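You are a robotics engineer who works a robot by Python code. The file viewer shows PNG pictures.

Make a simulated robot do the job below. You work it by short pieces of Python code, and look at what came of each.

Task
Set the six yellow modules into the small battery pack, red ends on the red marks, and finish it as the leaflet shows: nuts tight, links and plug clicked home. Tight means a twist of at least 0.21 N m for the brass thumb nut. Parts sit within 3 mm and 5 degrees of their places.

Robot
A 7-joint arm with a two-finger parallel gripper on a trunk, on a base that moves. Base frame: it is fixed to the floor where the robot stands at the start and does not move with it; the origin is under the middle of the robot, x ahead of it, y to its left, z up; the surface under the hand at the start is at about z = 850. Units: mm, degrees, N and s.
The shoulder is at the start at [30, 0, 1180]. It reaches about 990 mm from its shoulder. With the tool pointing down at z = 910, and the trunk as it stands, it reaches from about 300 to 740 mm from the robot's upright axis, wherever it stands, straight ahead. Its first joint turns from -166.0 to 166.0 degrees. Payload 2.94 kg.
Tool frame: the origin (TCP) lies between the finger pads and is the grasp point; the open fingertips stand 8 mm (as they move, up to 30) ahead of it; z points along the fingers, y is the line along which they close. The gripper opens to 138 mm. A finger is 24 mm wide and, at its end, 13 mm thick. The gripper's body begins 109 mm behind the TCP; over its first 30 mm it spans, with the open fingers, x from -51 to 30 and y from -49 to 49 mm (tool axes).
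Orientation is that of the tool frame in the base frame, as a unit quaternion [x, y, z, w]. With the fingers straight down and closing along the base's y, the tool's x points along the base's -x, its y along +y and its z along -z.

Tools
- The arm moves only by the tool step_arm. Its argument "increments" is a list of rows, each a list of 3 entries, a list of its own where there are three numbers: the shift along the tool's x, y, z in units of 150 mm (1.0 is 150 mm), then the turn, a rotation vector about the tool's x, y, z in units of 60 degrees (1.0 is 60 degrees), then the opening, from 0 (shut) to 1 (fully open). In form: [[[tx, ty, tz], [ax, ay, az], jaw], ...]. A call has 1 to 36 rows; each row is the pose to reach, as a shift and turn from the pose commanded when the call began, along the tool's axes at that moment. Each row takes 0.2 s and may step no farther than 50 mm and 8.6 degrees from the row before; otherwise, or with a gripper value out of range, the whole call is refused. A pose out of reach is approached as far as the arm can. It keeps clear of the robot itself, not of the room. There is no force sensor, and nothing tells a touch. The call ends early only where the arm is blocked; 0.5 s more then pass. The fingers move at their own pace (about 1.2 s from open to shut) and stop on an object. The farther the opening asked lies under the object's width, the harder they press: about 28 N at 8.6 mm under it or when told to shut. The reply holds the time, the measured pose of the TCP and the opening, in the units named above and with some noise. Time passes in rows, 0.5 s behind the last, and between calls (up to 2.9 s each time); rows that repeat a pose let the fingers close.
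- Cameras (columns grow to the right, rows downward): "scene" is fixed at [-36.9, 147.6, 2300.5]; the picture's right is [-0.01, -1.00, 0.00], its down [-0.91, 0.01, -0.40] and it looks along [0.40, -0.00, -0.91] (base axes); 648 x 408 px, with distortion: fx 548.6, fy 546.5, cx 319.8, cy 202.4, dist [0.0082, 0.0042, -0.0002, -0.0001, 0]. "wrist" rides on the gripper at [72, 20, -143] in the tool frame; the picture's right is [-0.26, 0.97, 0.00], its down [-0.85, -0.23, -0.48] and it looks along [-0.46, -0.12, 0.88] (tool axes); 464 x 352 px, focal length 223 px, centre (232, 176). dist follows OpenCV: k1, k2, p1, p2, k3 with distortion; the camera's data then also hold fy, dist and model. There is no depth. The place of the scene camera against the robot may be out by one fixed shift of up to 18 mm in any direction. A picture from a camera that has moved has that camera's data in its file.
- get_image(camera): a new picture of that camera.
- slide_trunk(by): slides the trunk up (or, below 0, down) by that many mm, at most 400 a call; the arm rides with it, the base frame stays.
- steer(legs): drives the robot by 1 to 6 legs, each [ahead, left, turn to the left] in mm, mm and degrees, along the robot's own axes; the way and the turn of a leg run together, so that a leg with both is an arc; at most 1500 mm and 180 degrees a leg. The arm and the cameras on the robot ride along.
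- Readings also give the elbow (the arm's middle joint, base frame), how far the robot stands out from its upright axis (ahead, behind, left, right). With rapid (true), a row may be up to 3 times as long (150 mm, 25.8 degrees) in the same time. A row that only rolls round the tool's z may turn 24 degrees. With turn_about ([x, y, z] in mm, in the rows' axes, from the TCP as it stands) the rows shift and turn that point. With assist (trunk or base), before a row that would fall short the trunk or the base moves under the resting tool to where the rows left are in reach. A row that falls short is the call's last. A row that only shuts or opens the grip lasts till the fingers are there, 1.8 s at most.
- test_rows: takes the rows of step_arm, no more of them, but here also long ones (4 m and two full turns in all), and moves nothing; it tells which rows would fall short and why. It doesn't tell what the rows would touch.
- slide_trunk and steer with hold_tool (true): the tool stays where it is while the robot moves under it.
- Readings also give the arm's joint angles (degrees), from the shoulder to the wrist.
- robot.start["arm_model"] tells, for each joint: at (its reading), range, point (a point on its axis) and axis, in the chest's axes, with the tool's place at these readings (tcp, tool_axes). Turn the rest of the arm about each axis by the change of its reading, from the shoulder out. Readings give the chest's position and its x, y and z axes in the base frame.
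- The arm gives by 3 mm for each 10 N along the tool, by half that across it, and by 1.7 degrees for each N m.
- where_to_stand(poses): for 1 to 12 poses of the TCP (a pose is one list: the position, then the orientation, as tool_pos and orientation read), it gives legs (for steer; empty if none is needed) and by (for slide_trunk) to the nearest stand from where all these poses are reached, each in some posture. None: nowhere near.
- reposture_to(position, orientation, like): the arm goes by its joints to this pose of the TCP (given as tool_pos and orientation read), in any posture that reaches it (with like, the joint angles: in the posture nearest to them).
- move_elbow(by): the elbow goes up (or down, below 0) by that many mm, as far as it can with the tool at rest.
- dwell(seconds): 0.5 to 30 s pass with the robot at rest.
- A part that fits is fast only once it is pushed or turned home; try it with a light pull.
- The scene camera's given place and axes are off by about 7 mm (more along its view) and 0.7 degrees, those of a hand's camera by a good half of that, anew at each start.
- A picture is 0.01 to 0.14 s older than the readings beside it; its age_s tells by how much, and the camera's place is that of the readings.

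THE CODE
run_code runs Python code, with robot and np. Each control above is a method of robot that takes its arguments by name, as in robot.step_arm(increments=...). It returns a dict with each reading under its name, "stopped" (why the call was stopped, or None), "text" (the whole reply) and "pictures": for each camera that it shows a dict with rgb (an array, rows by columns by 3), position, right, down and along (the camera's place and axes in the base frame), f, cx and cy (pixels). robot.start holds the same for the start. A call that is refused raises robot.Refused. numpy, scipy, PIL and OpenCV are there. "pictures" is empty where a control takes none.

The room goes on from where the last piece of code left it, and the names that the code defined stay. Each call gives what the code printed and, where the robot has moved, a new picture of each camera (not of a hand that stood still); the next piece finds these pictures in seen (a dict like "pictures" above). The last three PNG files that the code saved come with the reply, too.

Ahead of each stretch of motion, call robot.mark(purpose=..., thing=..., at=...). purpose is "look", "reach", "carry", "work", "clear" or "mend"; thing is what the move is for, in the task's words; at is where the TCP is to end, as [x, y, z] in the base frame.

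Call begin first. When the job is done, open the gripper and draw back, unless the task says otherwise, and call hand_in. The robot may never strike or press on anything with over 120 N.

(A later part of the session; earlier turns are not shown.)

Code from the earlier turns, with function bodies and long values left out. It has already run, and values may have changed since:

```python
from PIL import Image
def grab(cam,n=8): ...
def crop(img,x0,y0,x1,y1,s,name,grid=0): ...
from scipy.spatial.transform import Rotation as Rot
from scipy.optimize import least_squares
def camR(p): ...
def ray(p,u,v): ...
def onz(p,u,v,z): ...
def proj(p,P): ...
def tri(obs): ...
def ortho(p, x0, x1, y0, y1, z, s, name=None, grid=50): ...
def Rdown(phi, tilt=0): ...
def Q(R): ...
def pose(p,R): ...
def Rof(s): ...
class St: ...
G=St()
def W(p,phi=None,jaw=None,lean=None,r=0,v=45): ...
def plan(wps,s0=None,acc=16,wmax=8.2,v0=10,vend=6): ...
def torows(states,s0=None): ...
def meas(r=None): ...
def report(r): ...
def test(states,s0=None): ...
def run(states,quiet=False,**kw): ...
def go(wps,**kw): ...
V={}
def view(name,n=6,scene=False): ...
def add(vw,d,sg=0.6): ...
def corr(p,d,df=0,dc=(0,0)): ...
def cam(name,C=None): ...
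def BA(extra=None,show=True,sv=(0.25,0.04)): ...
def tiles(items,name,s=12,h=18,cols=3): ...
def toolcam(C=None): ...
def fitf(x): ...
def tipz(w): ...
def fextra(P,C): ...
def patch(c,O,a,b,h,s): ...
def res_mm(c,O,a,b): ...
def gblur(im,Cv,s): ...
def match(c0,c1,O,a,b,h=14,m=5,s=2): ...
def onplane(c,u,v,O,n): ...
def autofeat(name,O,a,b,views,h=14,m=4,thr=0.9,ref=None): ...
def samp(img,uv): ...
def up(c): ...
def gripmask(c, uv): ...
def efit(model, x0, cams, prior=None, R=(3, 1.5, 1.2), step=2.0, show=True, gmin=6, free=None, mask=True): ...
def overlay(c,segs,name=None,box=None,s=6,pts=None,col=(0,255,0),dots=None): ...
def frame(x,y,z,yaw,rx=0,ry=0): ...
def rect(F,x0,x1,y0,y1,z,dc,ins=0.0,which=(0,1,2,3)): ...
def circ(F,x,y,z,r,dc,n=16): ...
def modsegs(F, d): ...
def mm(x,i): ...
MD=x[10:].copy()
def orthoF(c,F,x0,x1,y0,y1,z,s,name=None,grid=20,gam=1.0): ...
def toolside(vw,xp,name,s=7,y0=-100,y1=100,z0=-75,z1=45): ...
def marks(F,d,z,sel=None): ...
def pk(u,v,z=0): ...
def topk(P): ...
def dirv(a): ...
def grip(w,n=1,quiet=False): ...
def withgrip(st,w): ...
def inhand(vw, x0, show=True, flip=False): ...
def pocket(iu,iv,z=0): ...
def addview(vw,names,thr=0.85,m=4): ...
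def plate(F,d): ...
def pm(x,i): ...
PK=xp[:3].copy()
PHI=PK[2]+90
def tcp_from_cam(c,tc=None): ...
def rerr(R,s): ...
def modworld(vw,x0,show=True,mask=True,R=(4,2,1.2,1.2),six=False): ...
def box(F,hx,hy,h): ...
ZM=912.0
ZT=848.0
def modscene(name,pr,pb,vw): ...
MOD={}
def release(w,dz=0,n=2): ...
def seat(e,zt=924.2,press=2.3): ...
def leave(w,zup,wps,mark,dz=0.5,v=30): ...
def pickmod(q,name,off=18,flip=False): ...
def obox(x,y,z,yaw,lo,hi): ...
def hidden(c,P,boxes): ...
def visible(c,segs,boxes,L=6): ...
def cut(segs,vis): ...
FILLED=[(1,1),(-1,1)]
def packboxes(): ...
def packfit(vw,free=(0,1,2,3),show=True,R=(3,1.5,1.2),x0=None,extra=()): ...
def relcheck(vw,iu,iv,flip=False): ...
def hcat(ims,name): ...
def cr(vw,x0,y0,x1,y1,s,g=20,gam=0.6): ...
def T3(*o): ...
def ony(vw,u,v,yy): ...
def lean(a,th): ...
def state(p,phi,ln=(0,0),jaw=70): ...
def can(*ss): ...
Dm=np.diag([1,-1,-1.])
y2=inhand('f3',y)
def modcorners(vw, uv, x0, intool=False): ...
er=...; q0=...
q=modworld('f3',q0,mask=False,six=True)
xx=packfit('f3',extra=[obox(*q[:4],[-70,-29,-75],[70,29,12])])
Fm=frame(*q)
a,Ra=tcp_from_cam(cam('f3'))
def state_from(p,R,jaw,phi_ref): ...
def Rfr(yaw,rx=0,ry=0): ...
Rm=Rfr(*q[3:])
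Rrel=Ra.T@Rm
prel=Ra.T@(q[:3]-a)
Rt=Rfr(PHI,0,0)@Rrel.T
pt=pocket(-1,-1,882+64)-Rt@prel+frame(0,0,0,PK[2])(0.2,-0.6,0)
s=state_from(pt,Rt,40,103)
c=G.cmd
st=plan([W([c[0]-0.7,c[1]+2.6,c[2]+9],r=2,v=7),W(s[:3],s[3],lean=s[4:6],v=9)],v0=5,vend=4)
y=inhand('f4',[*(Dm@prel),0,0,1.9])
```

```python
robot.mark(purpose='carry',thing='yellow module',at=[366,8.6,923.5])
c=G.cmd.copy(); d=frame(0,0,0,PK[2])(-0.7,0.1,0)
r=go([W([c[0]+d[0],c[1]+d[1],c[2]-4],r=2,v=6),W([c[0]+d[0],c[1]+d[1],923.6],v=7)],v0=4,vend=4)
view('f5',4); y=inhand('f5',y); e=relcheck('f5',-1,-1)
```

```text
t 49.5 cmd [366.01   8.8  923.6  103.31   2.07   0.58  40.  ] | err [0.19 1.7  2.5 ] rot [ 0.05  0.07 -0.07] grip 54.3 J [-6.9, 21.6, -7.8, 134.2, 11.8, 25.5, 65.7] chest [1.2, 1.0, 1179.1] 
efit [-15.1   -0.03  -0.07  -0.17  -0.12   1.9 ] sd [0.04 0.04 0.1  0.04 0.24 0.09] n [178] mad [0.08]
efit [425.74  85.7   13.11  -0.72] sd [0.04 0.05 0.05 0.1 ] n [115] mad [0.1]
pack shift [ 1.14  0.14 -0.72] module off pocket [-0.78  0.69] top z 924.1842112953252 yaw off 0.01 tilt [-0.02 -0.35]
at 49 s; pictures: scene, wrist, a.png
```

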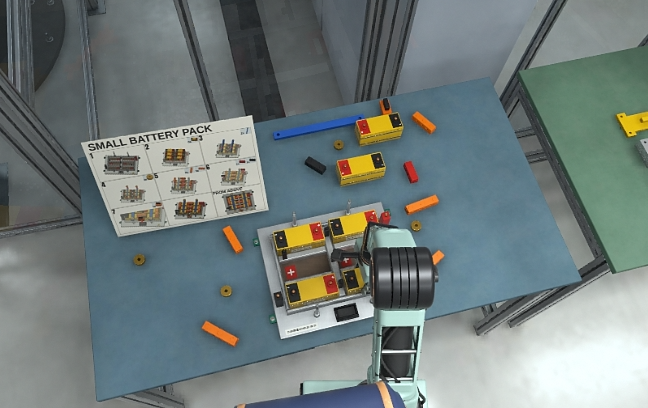

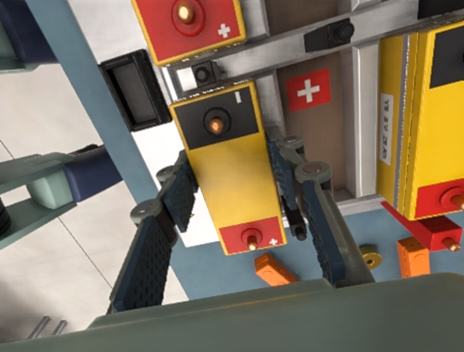

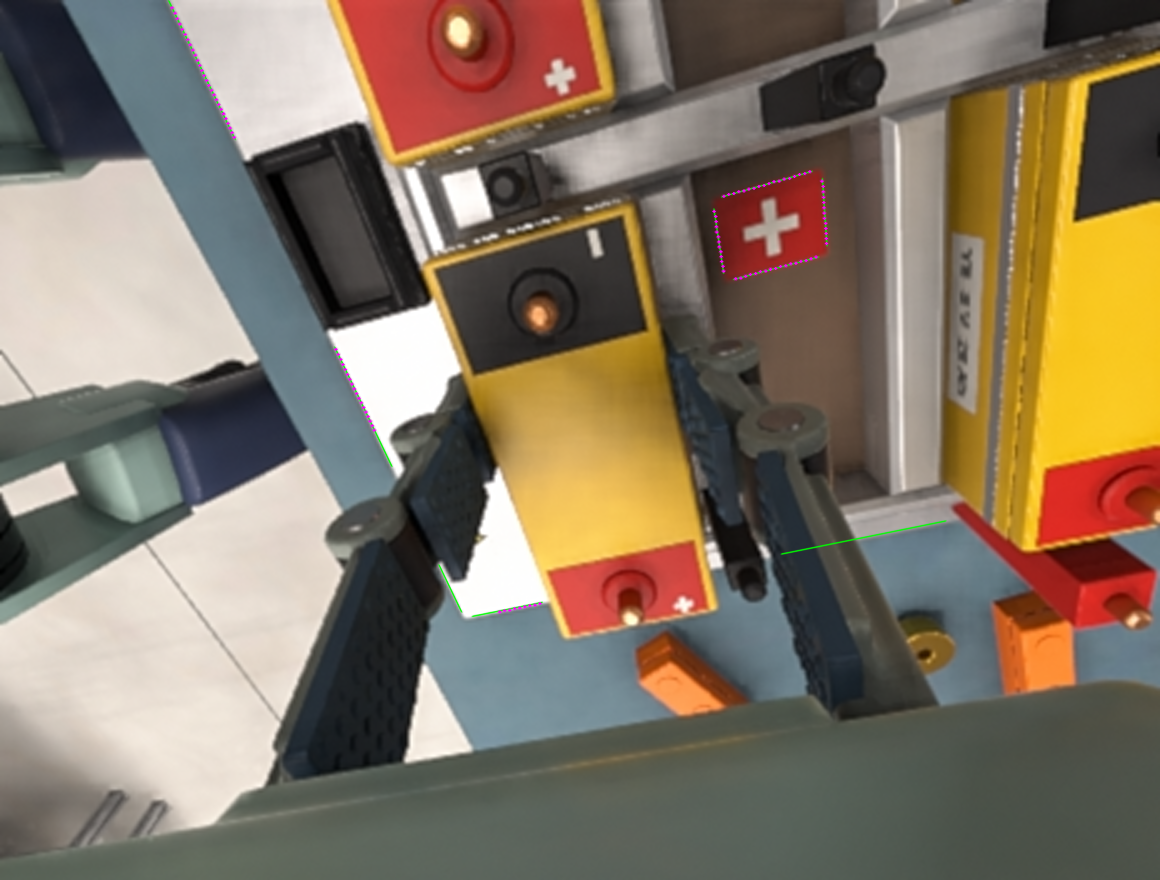

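```python
FILLED.append((-1,-1))
PK[:2]=[425.3,84.5]; PK[2]=13.08; PHI=PK[2]+90
aD=MOD['D'][2]+180
g=np.array([*MOD['D'][:2],919.5])
def leave(w,zup,wps,mark,d=(0,0,0.5),v=30,r=28):
    c=G.cmd[:3]; robot.mark(purpose='clear',thing=mark[0],at=[c[0],c[1],zup])
    s=G.cmd.copy(); s[6]=w; s[:3]+=d; run([s],quiet=True)
    robot.mark(purpose=mark[1],thing=mark[2],at=[float(a) for a in mark[3]])
    st=plan([W([s[0],s[1],zup],r=r,v=v)]+wps); t=test(st); assert 'every row' in t['text']; return st
st=leave(60,1008,[W([g[0]-15,g[1],1005],aD,74,(0,0),r=30),W(g+[0,0,50])],('yellow module','reach','yellow module',g),d=(0,2,1.5))
run(st); view('d0',4,True)
q=modworld('d0',[*MOD['D'][:2],ZM,aD+180])
crop(V['d0']['rgb'],0,0,464,352,3,'a.png',20)
```

```text
12 rows: every row is in reach
t 53.0 cmd [699.78   0.1  969.5  102.92   0.     0.    74.  ] | err [-0.68 -1.8   0.3 ] rot [ 0.21  0.27 -0.09] grip 73.7 J [-4.0, 60.6, -10.1, 49.6, 9.5, 70.7, 72.8] chest [-1.1, 0.4, 1179.9] 
efit [699.59  -0.4  911.33 282.89   0.     0.  ] sd [0.04 0.04 0.13 0.05] n [145] mad [0.09]
at 53 s; pictures: scene, wrist, a.png
```

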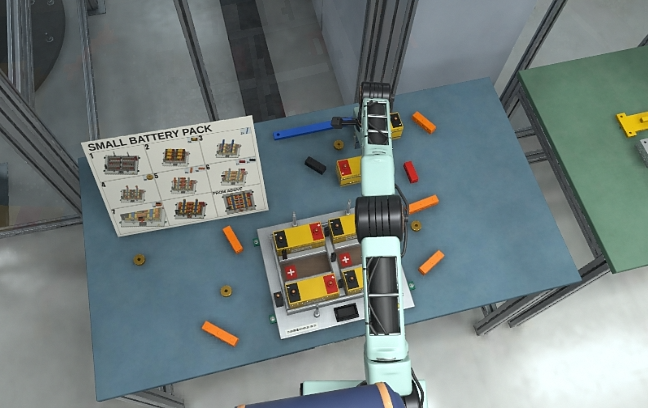

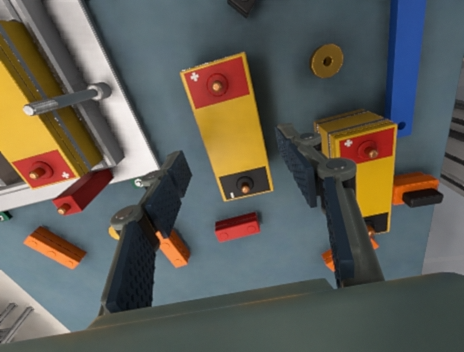

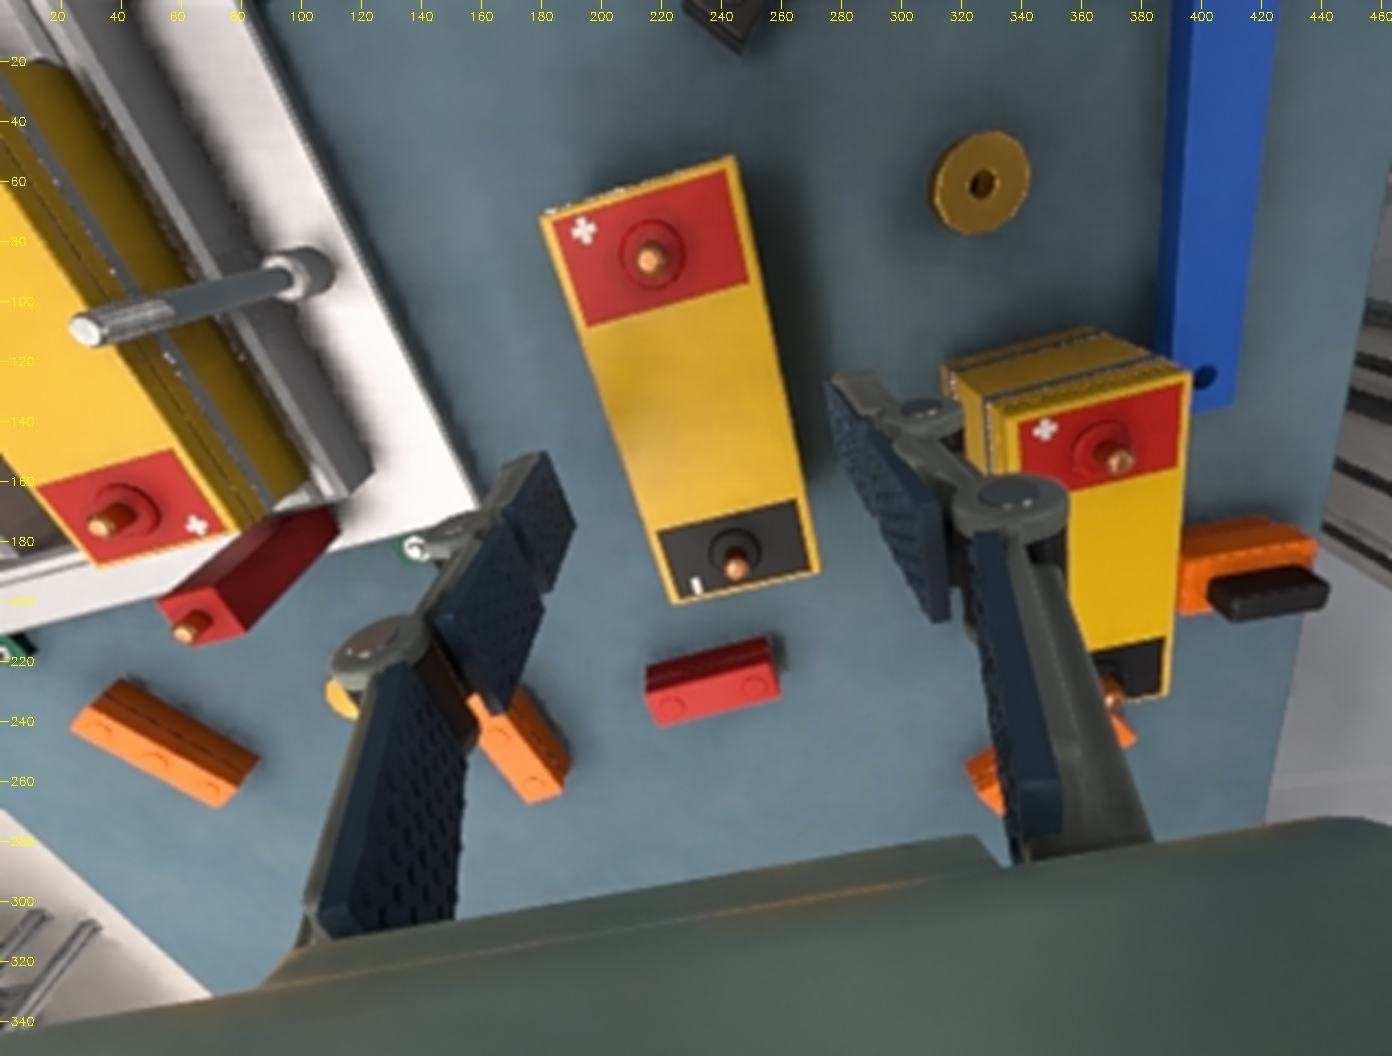

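```python
g=np.array([q[0],q[1],919.5])+4*dirv(q[3]-180)
run(withgrip(plan([W(g,q[3]-180,v=22)]),40))
view('d1',3); y=inhand('d1',[-4,0,-7,0,0,0],flip=True)
T=pocket(0,1)-Rdown(PHI)@Dm@y[:3]
robot.mark(purpose='carry',thing='yellow module',at=[T[0],T[1],930])
c=G.cmd[:3]
st=plan([W([c[0],c[1],1042],r=45),W([T[0],T[1],1042],PHI,r=22),W([T[0],T[1],964],v=30)]); r=test(st); print(st)
assert 'every row' in r['text']
run(st); view('d2',4); y=inhand('d2',y,flip=True); e=relcheck('d2',0,1,True)
```

```text
t 54.7 cmd [698.7    3.5  919.5  102.89   0.     0.    40.  ] | err [-0.2  0.1  2.2] rot [-0.25  0.05  0.18] grip 54.0 J [-4.6, 63.9, -10.0, 51.4, 9.7, 65.5, 73.1] chest [-1.0, 0.5, 1179.9] 
efit [-3.89 -0.07 -7.77 -0.33  0.24  0.75] sd [0.03 0.03 0.1  0.04 0.25 0.09] n [180] mad [0.08]
14 rows: every row is in reach
[[ 698.7     3.5   936.63  102.89    0.      0.     40.  ]
 [ 698.7     3.5   968.68  102.89    0.      0.     40.  ]
 [ 697.46    4.17 1011.54  102.89    0.      0.     40.  ]
 [ 672.21   17.92 1040.52  102.91    0.      0.     40.  ]
 [ 634.13   38.67 1042.    102.93    0.      0.     40.  ]
 [ 595.95   59.46 1042.    102.96    0.      0.     40.  ]
 [ 557.78   80.26 1042.    102.98    0.      0.     40.  ]
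 [ 519.6   101.05 1042.    103.01    0.      0.     40.  ]
 [ 481.43  121.84 1042.    103.03    0.      0.     40.  ]
 [ 443.25  142.64 1042.    103.06    0.      0.     40.  ]
 [ 409.93  160.79 1033.53  103.08    0.      0.     40.  ]
 [ 407.15  162.3  1003.96  103.08    0.      0.     40.  ]
 [ 407.15  162.3   977.26  103.08    0.      0.     40.  ]
 [ 407.15  162.3   964.    103.08    0.      0.     40.  ]]
t 58.0 cmd [407.15 162.3  964.   103.08   0.     0.    40.  ] | err [ 1.05  1.4  -0.3 ] rot [-0.09  0.07 -0.01] grip 54.0 J [-30.9, 23.8, -8.6, 119.8, 5.6, 36.9, 95.5] chest [-0.7, 0.7, 1179.9] 
efit [-3.91 -0.09 -7.75 -0.33  0.25  0.75] sd [0.03 0.03 0.1  0.04 0.26 0.09] n [182] mad [0.09]
efit [424.59  84.41  13.12  -0.47] sd [0.06 0.06 0.03 0.06] n [131] mad [0.05]
pack shift [-0.71  0.07 -0.47] module off pocket [ 0.1  -2.87] top z 959.257743167399 yaw off -0.50 tilt [-1.09 -5.4 ]
at 58 s; pictures: scene, wrist, a.png
```

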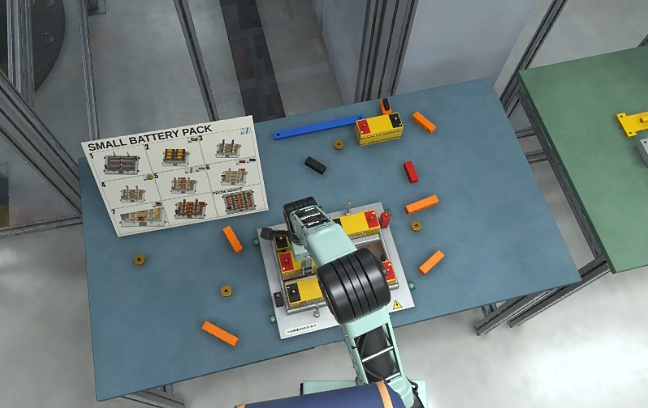

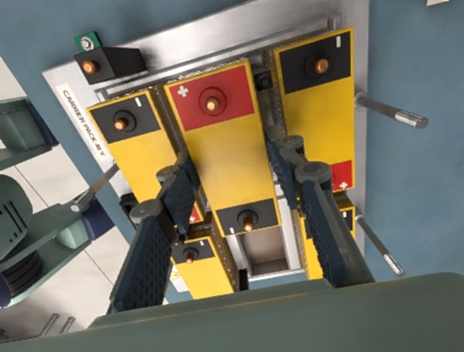

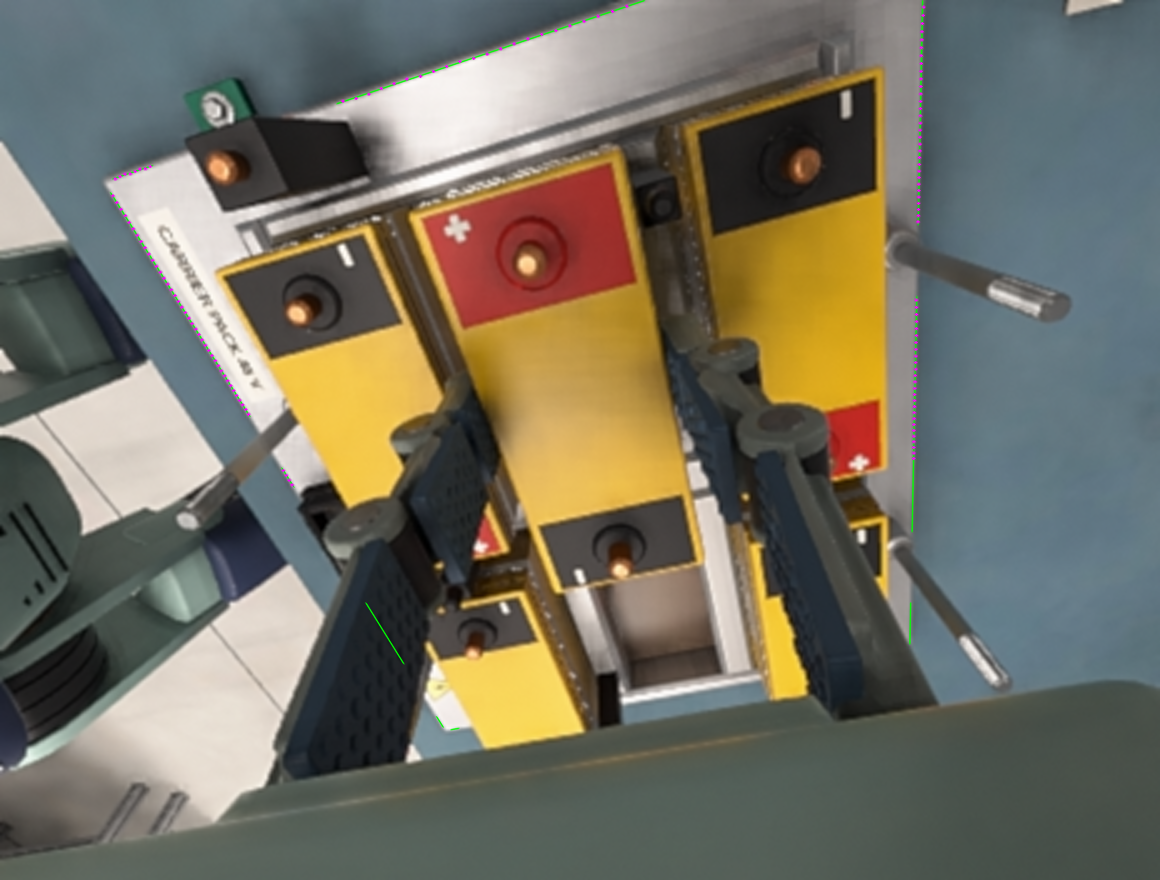

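```python
def handframe(vw):
    a,Ra=tcp_from_cam(cam(vw)); return a,Ra@Dm
def relcheck(vw,iu,iv,flip=False):
    a,Rh=handframe(vw); O=a+Rh@y[:3]; Rm=Rh@Rfr(y[3]+(180 if flip else 0),y[4],y[5]); yaw=np.degrees(np.arctan2(Rm[1,0],Rm[0,0]))
    xx=packfit(vw,extra=[obox(*O,yaw,[-67,-29,-65],[67,29,2])])
    overlay(cam(vw),G.segs,'a.png',box=[0,0,464,352],s=2.5,dots=G.D[0][:,2:4])
    Rp=Rfr(xx[2]); f=lambda P:Rp.T@(P-[xx[0],xx[1],xx[3]])-[iu*74,iv*76,0]
    bot=f(O+Rm@[0,0,-64]); top=f(O); dy=(yaw-xx[2])%180-90
    print('pack shift',topk([xx[0],xx[1],xx[3]]),'bottom off',bot,'top off',top,'yaw off %.2f'%dy); return bot[:2]*0.75+top[:2]*0.25,dy,top[2]
e=relcheck('d2',0,1,True)
```

```text
efit [424.59  84.41  13.12  -0.47] sd [0.06 0.06 0.03 0.06] n [131] mad [0.05]
pack shift [-0.71  0.07 -0.47] bottom off [  1.22   1.84 890.92] top off [  1.11   1.13 954.92] yaw off -0.30
at 58 s; pictures: a.png
```

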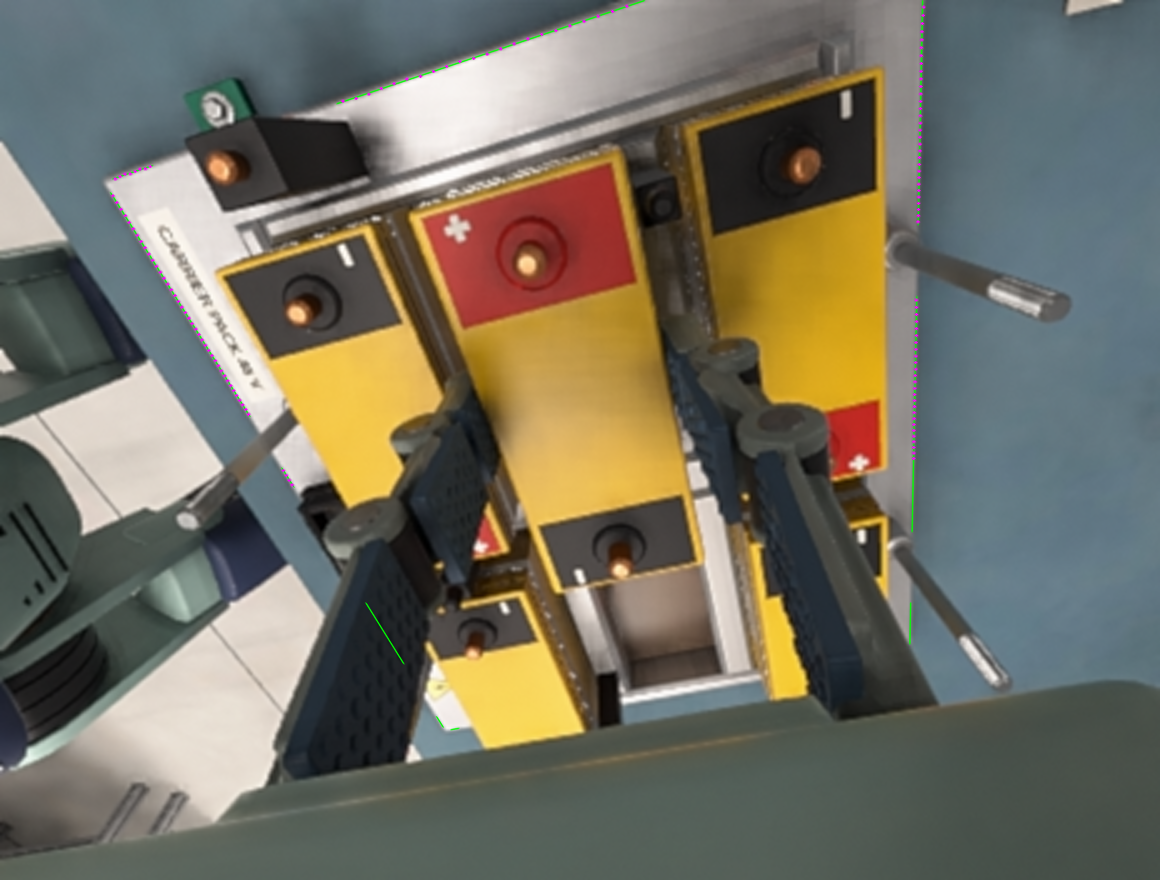

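```python
def seat(e,k=0.55,zt=924.2,press=1.8):
    c=G.cmd.copy(); d=frame(0,0,0,PK[2])(-k*e[0][0],-k*e[0][1],0); z=c[2]-(e[2]-zt)-press
    r=go([W([c[0]+d[0],c[1]+d[1],c[2]-4],c[3]-e[1],r=2,v=6),W([c[0]+d[0],c[1]+d[1],c[2]-13],v=6,r=2),W([c[0]+d[0],c[1]+d[1],z],v=10)],v0=4,vend=4)
seat(e); view('d3',4); y=inhand('d3',y,flip=True); e=relcheck('d3',0,1,True)
```

```text
t 59.2 cmd [406.72 161.26 931.48 103.38   0.     0.    40.  ] | err [-0.52  5.44  9.52] rot [ 0.39  0.13 -0.14] grip 54.0 J [-30.1, 26.8, -7.6, 120.0, 6.9, 33.6, 94.2] chest [-2.0, 1.0, 1178.9] 
efit [ -6.03  -0.32 -12.88  -0.03   0.45  -1.87] sd [0.09 0.04 0.16 0.05 0.4  0.21] n [85] mad [0.08]
efit [423.79  85.02  13.21   0.07] sd [0.06 0.06 0.03 0.05] n [125] mad [0.1]
pack shift [-1.35  0.85  0.07] bottom off [  1.5    0.8  864.31] top off [  1.05   2.48 928.28] yaw off 0.24
at 59 s; pictures: scene, wrist, a.png
```

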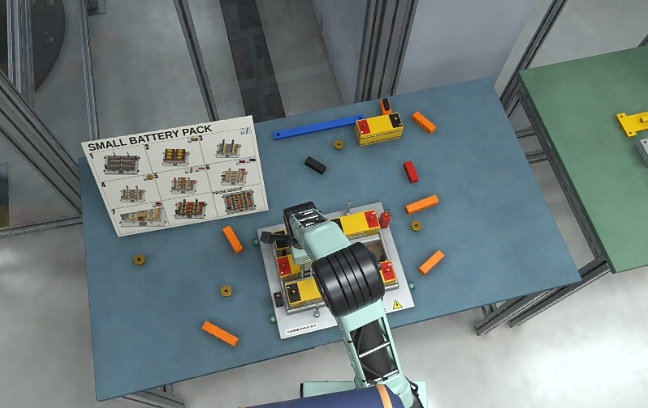

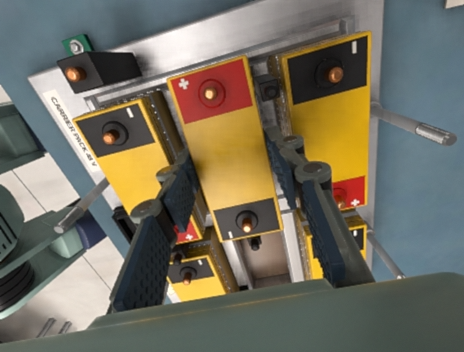

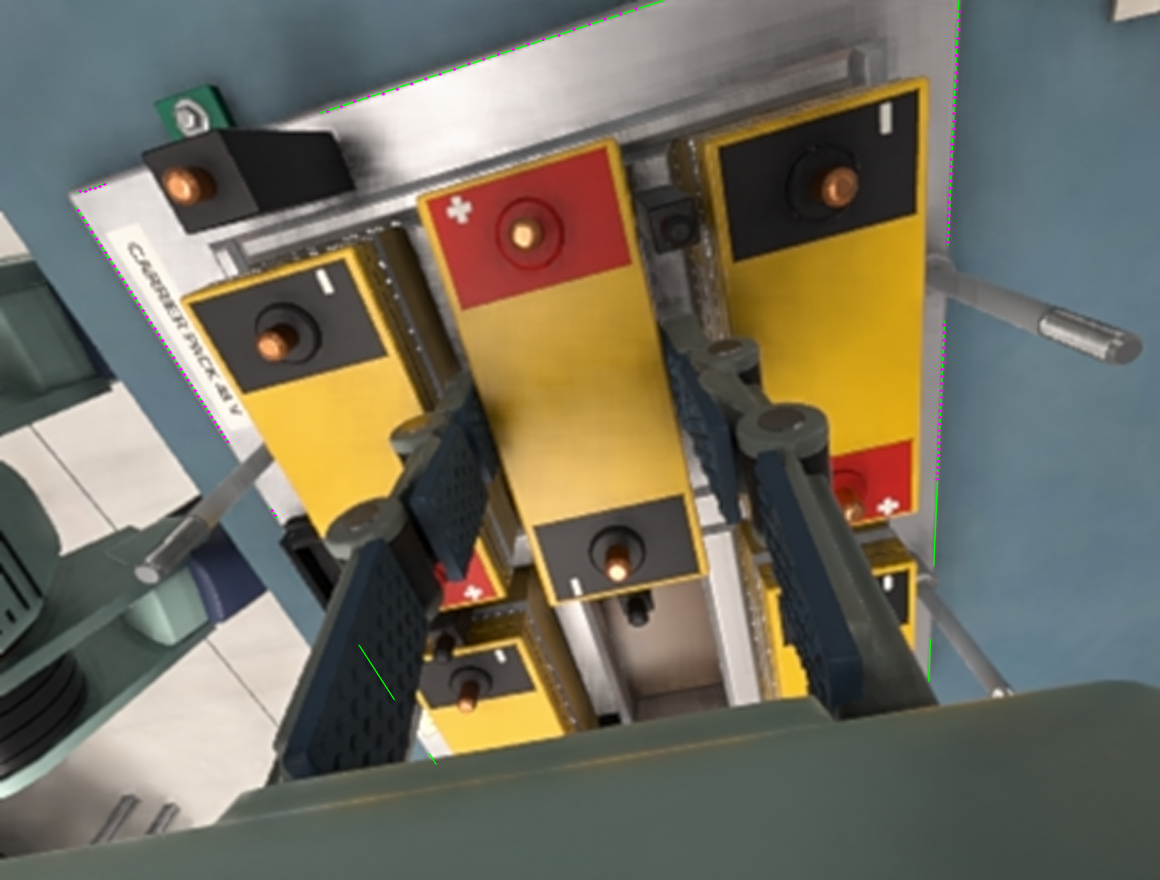

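```python
def modsearch(vw,x0,flip):
    best=None
    for ry in(-8,-6,-4,4,6,8):
        y0=np.array(x0,float); R=Rfr(0,0,ry if not flip else -ry); piv=np.array([0,0,-19.]); y0[:3]=piv+R@(y0[:3]-piv); y0[5]=ry
        yy=inhand(vw,y0,show=False,flip=flip); n=len(G.D[0])
        if best is None or n>best[0]: best=(n,yy)
    return inhand(vw,best[1],flip=flip)
y=modsearch('d3',[-3.9,0,-7.75,-0.3,0,0],True)
def corners(vw,flip):
    a,Rh=handframe(vw); O=a+Rh@y[:3]; Rm=Rh@Rfr(y[3]+(180 if flip else 0),y[4],y[5]); yaw=np.degrees(np.arctan2(Rm[1,0],Rm[0,0]))
    xx=packfit(vw,extra=[obox(*O,yaw,[-70,-29,-75],[70,29,12])]); Rp=Rfr(xx[2]); f=lambda P:Rp.T@(P-[xx[0],xx[1],xx[3]])
    for sx in(1,-1):
        for sy in(1,-1): print(sx,sy,'bottom',f(O+Rm@[65*sx,27*sy,-64]),'top',f(O+Rm@[65*sx,27*sy,0]))
    print('tcp',f(a),'cmd',topk(G.cmd[:3])); return xx
xx=corners('d3',True)
# where the seated modules lie
for vw,ks in[('d3',[(1,1),(-1,1)]),('d2',[(1,1),(-1,1)]),('b2',[(1,1)]),('f2',[(1,-1)]),('f5',[(1,-1)])]:
    x2=packfit(vw,show=False,extra=[obox(*V[vw]['cmd'][:3],PHI,[-90,-29,-75],[70,29,0])]) if vw in('d3','d2') else None
    for k in ks:
        q=modworld(vw,[*pocket(*k)[:2],924,PHI],show=False,R=(2,1.2,1.2)); print(vw,k,topk(q[:3])-(topk([x2[0],x2[1],x2[3]]) if x2 is not None else 0),q[3]-PHI,len(G.D[0]))
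F=frame(*PK[:2],0,PK[2])
hcat([orthoF(cam('c2'),F,-115,40,-30,30,885,8,None,10,0.8),orthoF(cam('f4'),F,-115,40,-30,30,885,8,None,10,0.8)],'b.png')
```

```text
efit [-0.01 -0.11 -7.75 -0.33 -0.12 -8.77] sd [0.03 0.03 0.09 0.04 0.31 0.11] n [185] mad [0.09]
efit [423.79  85.02  13.21   0.07] sd [0.06 0.06 0.03 0.05] n [125] mad [0.1]
1 1 bottom [ 27.57  10.78 879.55] top [ 27.77  20.13 942.86]
1 -1 bottom [-26.43  10.84 879.71] top [-26.23  20.19 943.03]
-1 1 bottom [ 27.65 139.38 860.55] top [ 27.85 148.74 923.86]
-1 -1 bottom [-26.35 139.44 860.71] top [-26.15 148.8  924.02]
tcp [  0.71  84.42 941.2 ] cmd [ -0.73  78.98 931.48]
d3 (1, 1) [ 74.56  76.75 924.66] 0.06060554114401384 118
d3 (-1, 1) [-73.21  76.04 924.47] 0.16035412095808965 93
d2 (1, 1) [ 74.68  76.74 924.62] -0.013325870428417375 110
d2 (-1, 1) [-73.28  76.13 924.25] 0.07997865688231798 87
b2 (1, 1) [ 74.85  75.73 923.83] 0.04133260861300414 176
f2 (1, -1) [ 75.11 -75.79 924.1 ] 0.15288686354158187 166
f5 (1, -1) [ 75.23 -74.79 923.36] 0.15332053792052136 103
at 59 s; pictures: a.png, b.png
```

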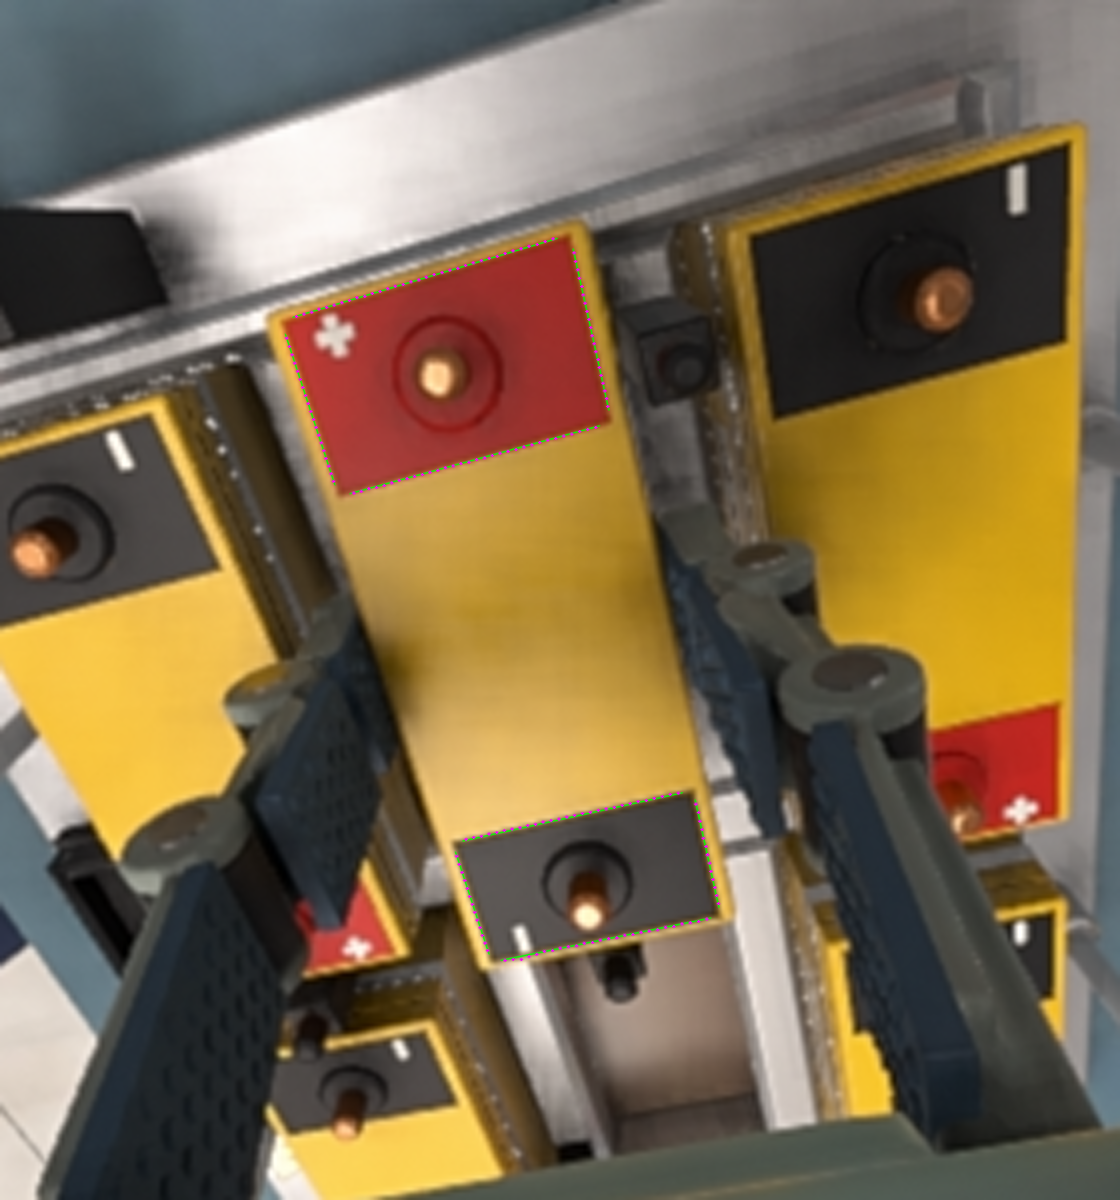

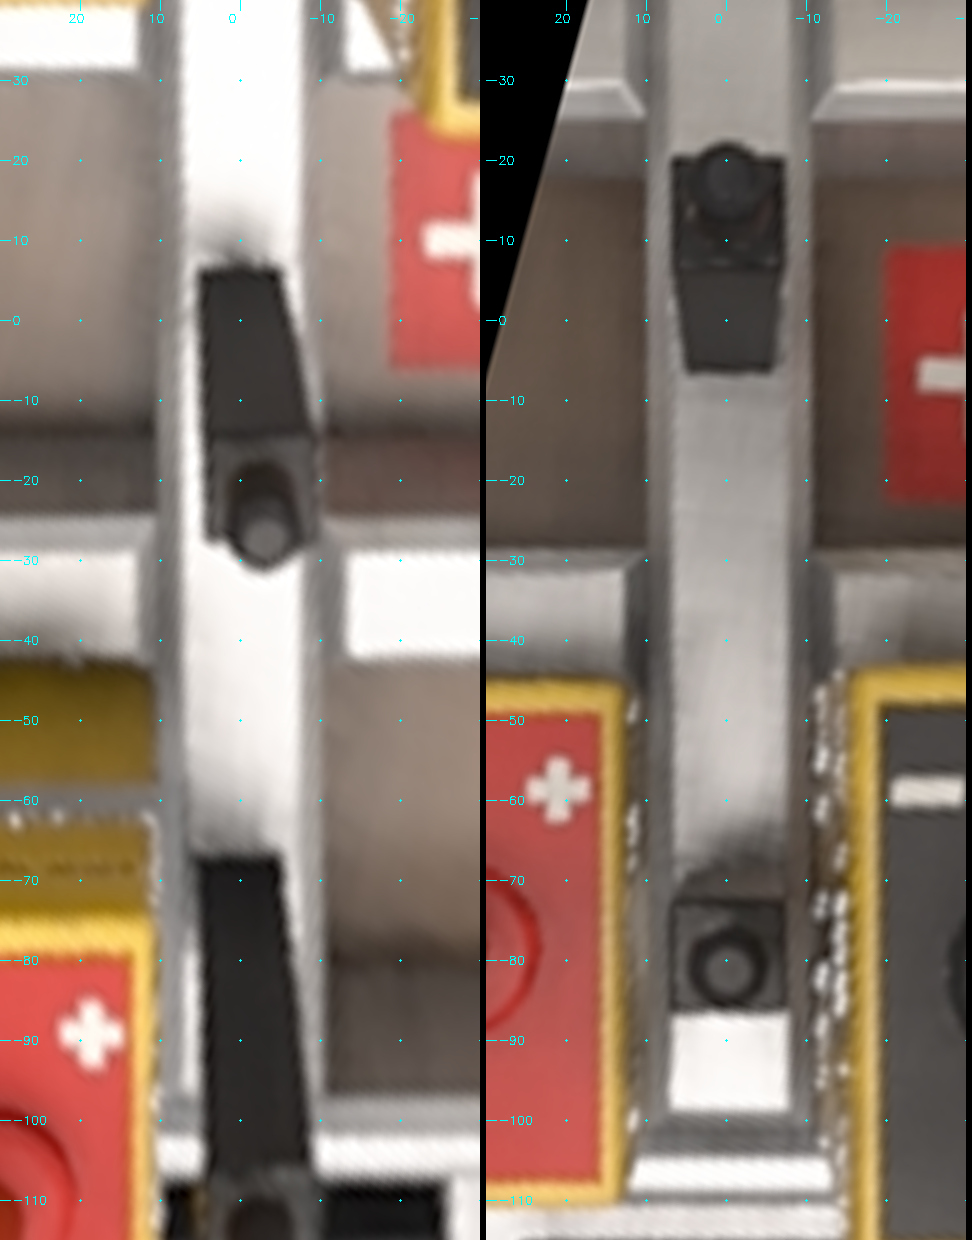

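```python
def level_pose(iu,iv,zbot,flip,duv=(0.2,0.4)):
    Rrel=Dm@Rfr(y[3]+(180 if flip else 0),y[4],y[5]); prel=Dm@y[:3]
    Rt=Rfr(PHI+(180 if flip else 0))@Rrel.T; pt=pk(iu*74+duv[0],iv*76+duv[1],zbot+64)-Rt@prel
    return state_from(pt,Rt,40,G.cmd[3])
s=level_pose(0,1,882,True); print(s,G.cmd)
robot.mark(purpose='mend',thing='yellow module',at=s[:3].tolist())
c=G.cmd
st=plan([W([c[0]-0.5,c[1]+4.5,c[2]+9.5],r=2,v=7),W(s[:3],s[3],lean=s[4:6],v=10)],v0=5,vend=3); print(st)
run(st); view('d4',4); y=inhand('d4',y,flip=True); e=relcheck('d4',0,1,True)
```

```text
[408.35 157.79 953.67 103.41   8.57   1.87  40.  ] [406.72 161.26 931.48 103.38   0.     0.    40.  ]
[[406.42 163.98 937.22 103.38   0.     0.    40.  ]
 [406.41 165.04 942.13 103.38   0.78   0.17  40.  ]
 [406.81 163.54 944.52 103.38   2.39   0.52  40.  ]
 [407.21 162.04 946.9  103.39   4.     0.87  40.  ]
 [407.62 160.54 949.29 103.4    5.61   1.22  40.  ]
 [408.02 159.04 951.67 103.4    7.22   1.57  40.  ]
 [408.35 157.79 953.67 103.41   8.57   1.87  40.  ]]
t 60.9 cmd [408.35 157.79 953.67 103.41   8.57   1.87  40.  ] | err [0.05 0.31 0.03] rot [-0.06  0.03  0.03] grip 54.0 J [-18.2, 24.3, -1.5, 121.6, 16.6, 34.6, 79.7] chest [0.6, 0.5, 1177.9] 
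efit [ 0.06 -0.13 -7.64 -0.38 -0.22 -8.71] sd [0.03 0.03 0.09 0.04 0.31 0.11] n [185] mad [0.08]
efit [423.21  83.85  12.92   0.2 ] sd [0.06 0.06 0.03 0.06] n [141] mad [0.09]
pack shift [-2.18 -0.16  0.2 ] bottom off [  0.63  -0.19 881.96] top off [  0.75  -0.31 945.96] yaw off 0.08
at 61 s; pictures: scene, wrist, a.png
```

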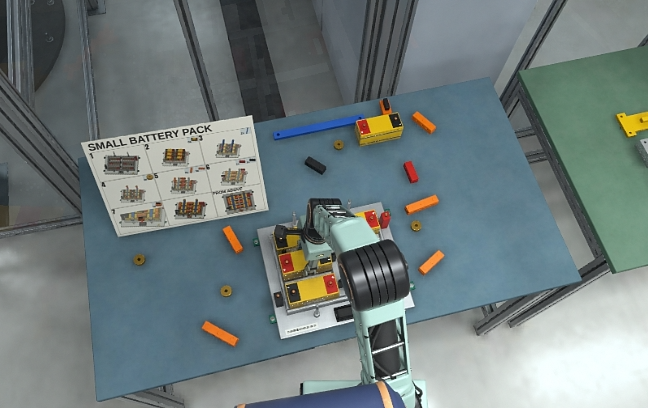

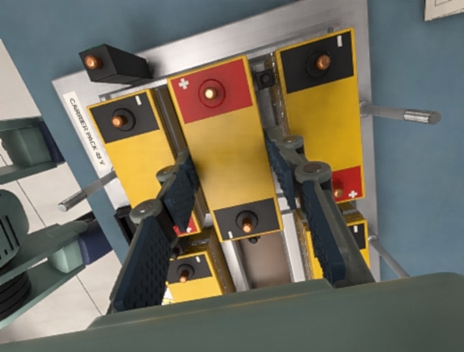

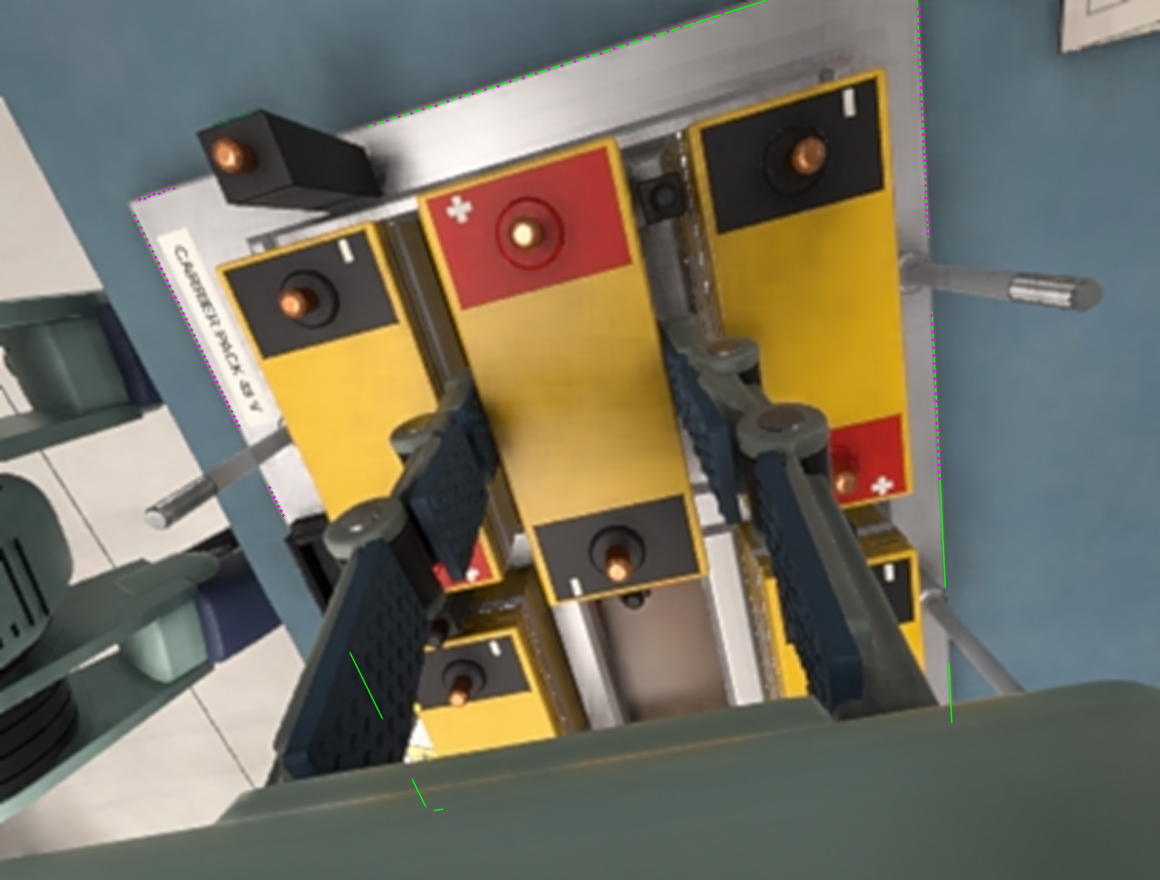

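```python
robot.mark(purpose='carry',thing='yellow module',at=[408.3,158.1,930])
c=G.cmd.copy(); d=frame(0,0,0,PK[2])(-0.2,0.35,0)
r=go([W([c[0]+d[0],c[1]+d[1],c[2]-1.5],r=1,v=3),W([c[0]+d[0],c[1]+d[1],c[2]-7],r=1,v=4),W([c[0]+d[0],c[1]+d[1],c[2]-23.5],v=8)],v0=3,vend=4)
view('d5',4); y=inhand('d5',y,flip=True); e=relcheck('d5',0,1,True)
```

```text
t 61.9 cmd [408.08 158.09 930.17 103.41   8.57   1.87  40.  ] | err [ 0.02 -1.89  2.13] rot [ 0.1   0.06 -0.13] grip 54.0 J [-17.5, 27.2, -0.8, 121.9, 17.7, 31.5, 78.3] chest [0.1, 0.4, 1178.0] 
efit [-0.14 -0.16 -7.68 -0.33 -0.37 -8.27] sd [0.03 0.03 0.09 0.04 0.3  0.1 ] n [185] mad [0.1]
efit [424.24  84.78  13.09  -0.68] sd [0.05 0.06 0.03 0.05] n [133] mad [0.08]
pack shift [-0.97  0.52 -0.68] bottom off [ -0.11   0.17 860.37] top off [  0.29  -0.49 924.36] yaw off 0.03
at 62 s; pictures: scene, wrist, a.png
```

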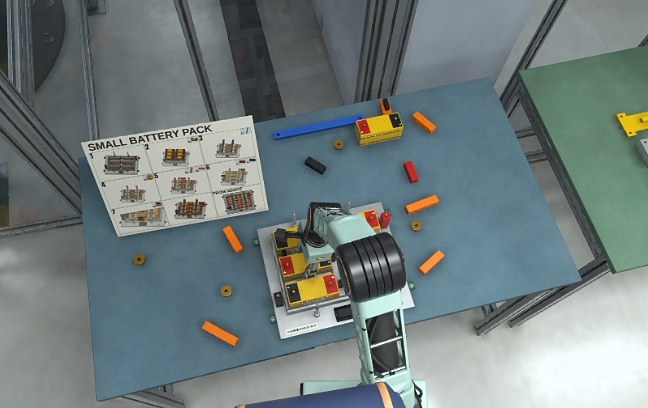

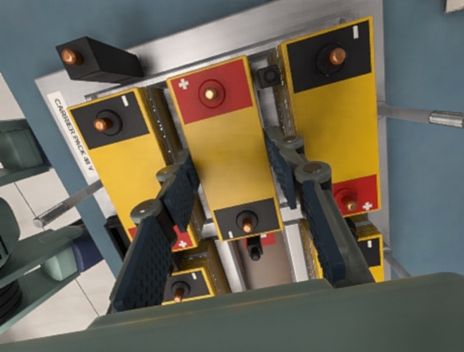

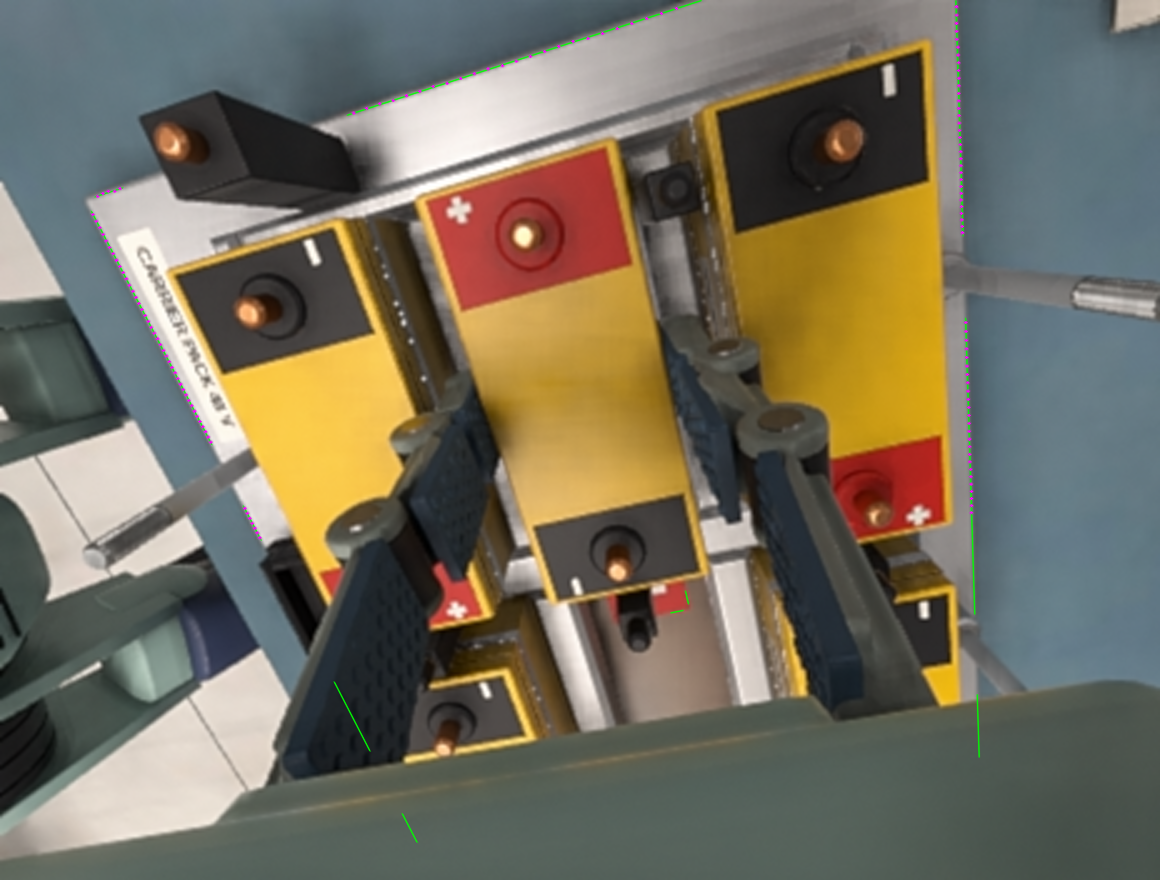

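```python
FILLED.append((0,1))
BLU=np.array([45,85,175.]); TAB=np.array([95,120,135.])
def silh(c,F,hx,hy,h,dc,top_edges=True,ins=1.0,x0=None):
    # silhouette edges of a box with top at z=0 (dc = inside minus outside colour), plus visible creases of the top
    xa=-hx if x0 is None else x0
    O=F(0,0,0); R=np.c_[F(1,0,0)-O,F(0,1,0)-O,F(0,0,1)-O]; e=R.T@(c['position']-O)
    cs=[(xa,-hy),(hx,-hy),(hx,hy),(xa,hy)]; vis=[e[1]<-hy,e[0]>hx,e[1]>hy,e[0]<xa]; out=[]
    for i in range(4):
        z=-h if vis[i] else 0; a=F(*cs[i],z); b=F(*cs[(i+1)%4],z); d=(b-a)/np.linalg.norm(b-a); out.append((a+d*ins,b-d*ins,dc))
        if vis[i] and top_edges: out.append((F(*cs[i],0)+d*ins,F(*cs[(i+1)%4],0)-d*ins,np.array([1,1,1.])))
    return out
tabmods=[obox(*MOD[n][:2],0,MOD[n][2],[-67,-29,848],[67,29,925]) for n in'DEC']
vs=['Sw2c','w0','c0','c1','d0']; cs=[cam(v) for v in vs]
def bar_all(x,i,two=True):
    F=frame(x[0],x[1],x[3],x[2]); s=silh(cs[i],F,x[4],x[5],x[3]-ZT,BLU-TAB)+circ(F,x[6],0,0,x[7],-np.array([.3,.5,1]),8)+circ(F,-x[6],0,0,x[7],-np.array([.3,.5,1]),8)
    return s
x0=[*pk(429,-71)[:2],PHI+0.3,860,140,13,128,4.5]
VIS=[visible(cs[i],bar_all(x0,i),tabmods[:2]+([obox(*V['c1']['cmd'][:3],202,[-90,-29,-70],[50,29,0])] if vs[i] in('c0','c1') else [])) for i in range(len(cs))]
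xb=efit(lambda x,i:cut(bar_all(x,i),VIS[i]),x0,cs,R=(2.5,1.5,1.2,1.2)); print(topk([xb[0],xb[1],xb[3]]),xb[2]-PHI)
ims=[overlay(cs[i],cut(bar_all(xb,i),VIS[i]),s=4,dots=G.D[i][:,2:4]) for i in(2,3)]
w=max(a.shape[1] for a in ims); Image.fromarray(np.vstack([np.pad(a,((0,4),(0,w-a.shape[1]),(0,0))) for a in ims])).save('a.png')
hcat([cr('c0',270,200,350,275,8,10),cr('c1',280,235,420,300,6,10)],'b.png')
hcat([cr('d2',0,150,110,335,4.5),cr('b2',0,150,110,335,4.5),cr('f2',0,150,110,335,4.5)],'c.png')
```

```text
Traceback (most recent call last):
  File "code14", line 58, in efit
    s=least_squares(f,x[free],x_scale=1.0); x[free]=s.x
  File "code14", line 53, in f
    S_=model(y,i); A=np.array([s[0] for s in S_]); B=np.array([s[1] for s in S_]); j=d[:,0].astype(int)
  File "code48", line 20, in <lambda>
    xb=efit(lambda x,i:cut(bar_all(x,i),VIS[i]),x0,cs,R=(2.5,1.5,1.2,1.2)); print(topk([xb[0],xb[1],xb[3]]),xb[2]-PHI)
                       ~~~^^^^^^^^^^^^^^^^^^^^^
  File "code30", line 24, in cut
    def cut(segs,vis): return [(segs[j][0]+(segs[j][1]-segs[j][0])*a,segs[j][0]+(segs[j][1]-segs[j][0])*b,segs[j][2]) for j,a,b in vis]
                                ~~~~^^^
IndexError: list index out of range
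at 62 s; pictures: none, as the robot has not moved
```

```python
def faces(c,F,hx,hy):
    O=F(0,0,0); R=np.c_[F(1,0,0)-O,F(0,1,0)-O,F(0,0,1)-O]; e=R.T@(c['position']-O); return [e[1]<-hy,e[0]>hx,e[1]>hy,e[0]<-hx]
def silh(vis,F,hx,hy,h,dc,top_edges=True,ins=1.0):
    cs=[(-hx,-hy),(hx,-hy),(hx,hy),(-hx,hy)]; out=[]
    for i in range(4):
        z=-h if vis[i] else 0; a=F(*cs[i],z); b=F(*cs[(i+1)%4],z); d=(b-a)/np.linalg.norm(b-a); out.append((a+d*ins,b-d*ins,dc))
        if vis[i] and top_edges: out.append((F(*cs[i],0)+d*ins,F(*cs[(i+1)%4],0)-d*ins,np.array([1,1,1.])))
    return out
FV=[faces(c,frame(x0[0],x0[1],x0[3],x0[2]),140,13) for c in cs]
def bar_all(x,i):
    F=frame(x[0],x[1],x[3],x[2]); return silh(FV[i],F,x[4],x[5],x[3]-ZT,BLU-TAB,top_edges=i>=2)+circ(F,x[6],0,0,x[7],-np.array([.3,.5,1]),8)+circ(F,-x[6],0,0,x[7],-np.array([.3,.5,1]),8)
VIS=[visible(cs[i],bar_all(x0,i),tabmods[:2]+([obox(*V['c1']['cmd'][:3],202,[-90,-29,-70],[50,29,0])] if vs[i] in('c0','c1') else [])) for i in range(len(cs))]
xb=efit(lambda x,i:cut(bar_all(x,i),VIS[i]),x0,cs,R=(2.5,1.5,1.2,1.2)); print(topk([xb[0],xb[1],xb[3]]),xb[2]-PHI)
def vcat(ims,name):
    w=max(a.shape[1] for a in ims); Image.fromarray(np.vstack([np.pad(a,((0,4),(0,w-a.shape[1]),(0,0))) for a in ims])).save(name)
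vcat([overlay(cs[i],cut(bar_all(xb,i),VIS[i]),s=5,dots=G.D[i][:,2:4]) for i in(2,3)],'a.png')
hcat([cr('c0',270,200,350,275,8,10),cr('c1',280,235,420,300,6,10)],'b.png')
hcat([cr('d2',0,150,110,335,4.5),cr('b2',0,150,110,335,4.5),cr('f2',0,150,110,335,4.5)],'c.png')
```

```text
efit [859.93 114.39 102.95 859.   141.88  12.05 128.31   4.17] sd [0.12 0.14 0.04 0.13 0.19 0.06 0.18 0.13] n [91, 88, 76, 63, 50] mad [0.21, 0.15, 0.65, 0.29, 0.13]
[430.11 -69.25 859.  ] -0.12556919494089414
at 62 s; pictures: a.png, b.png, c.png
```

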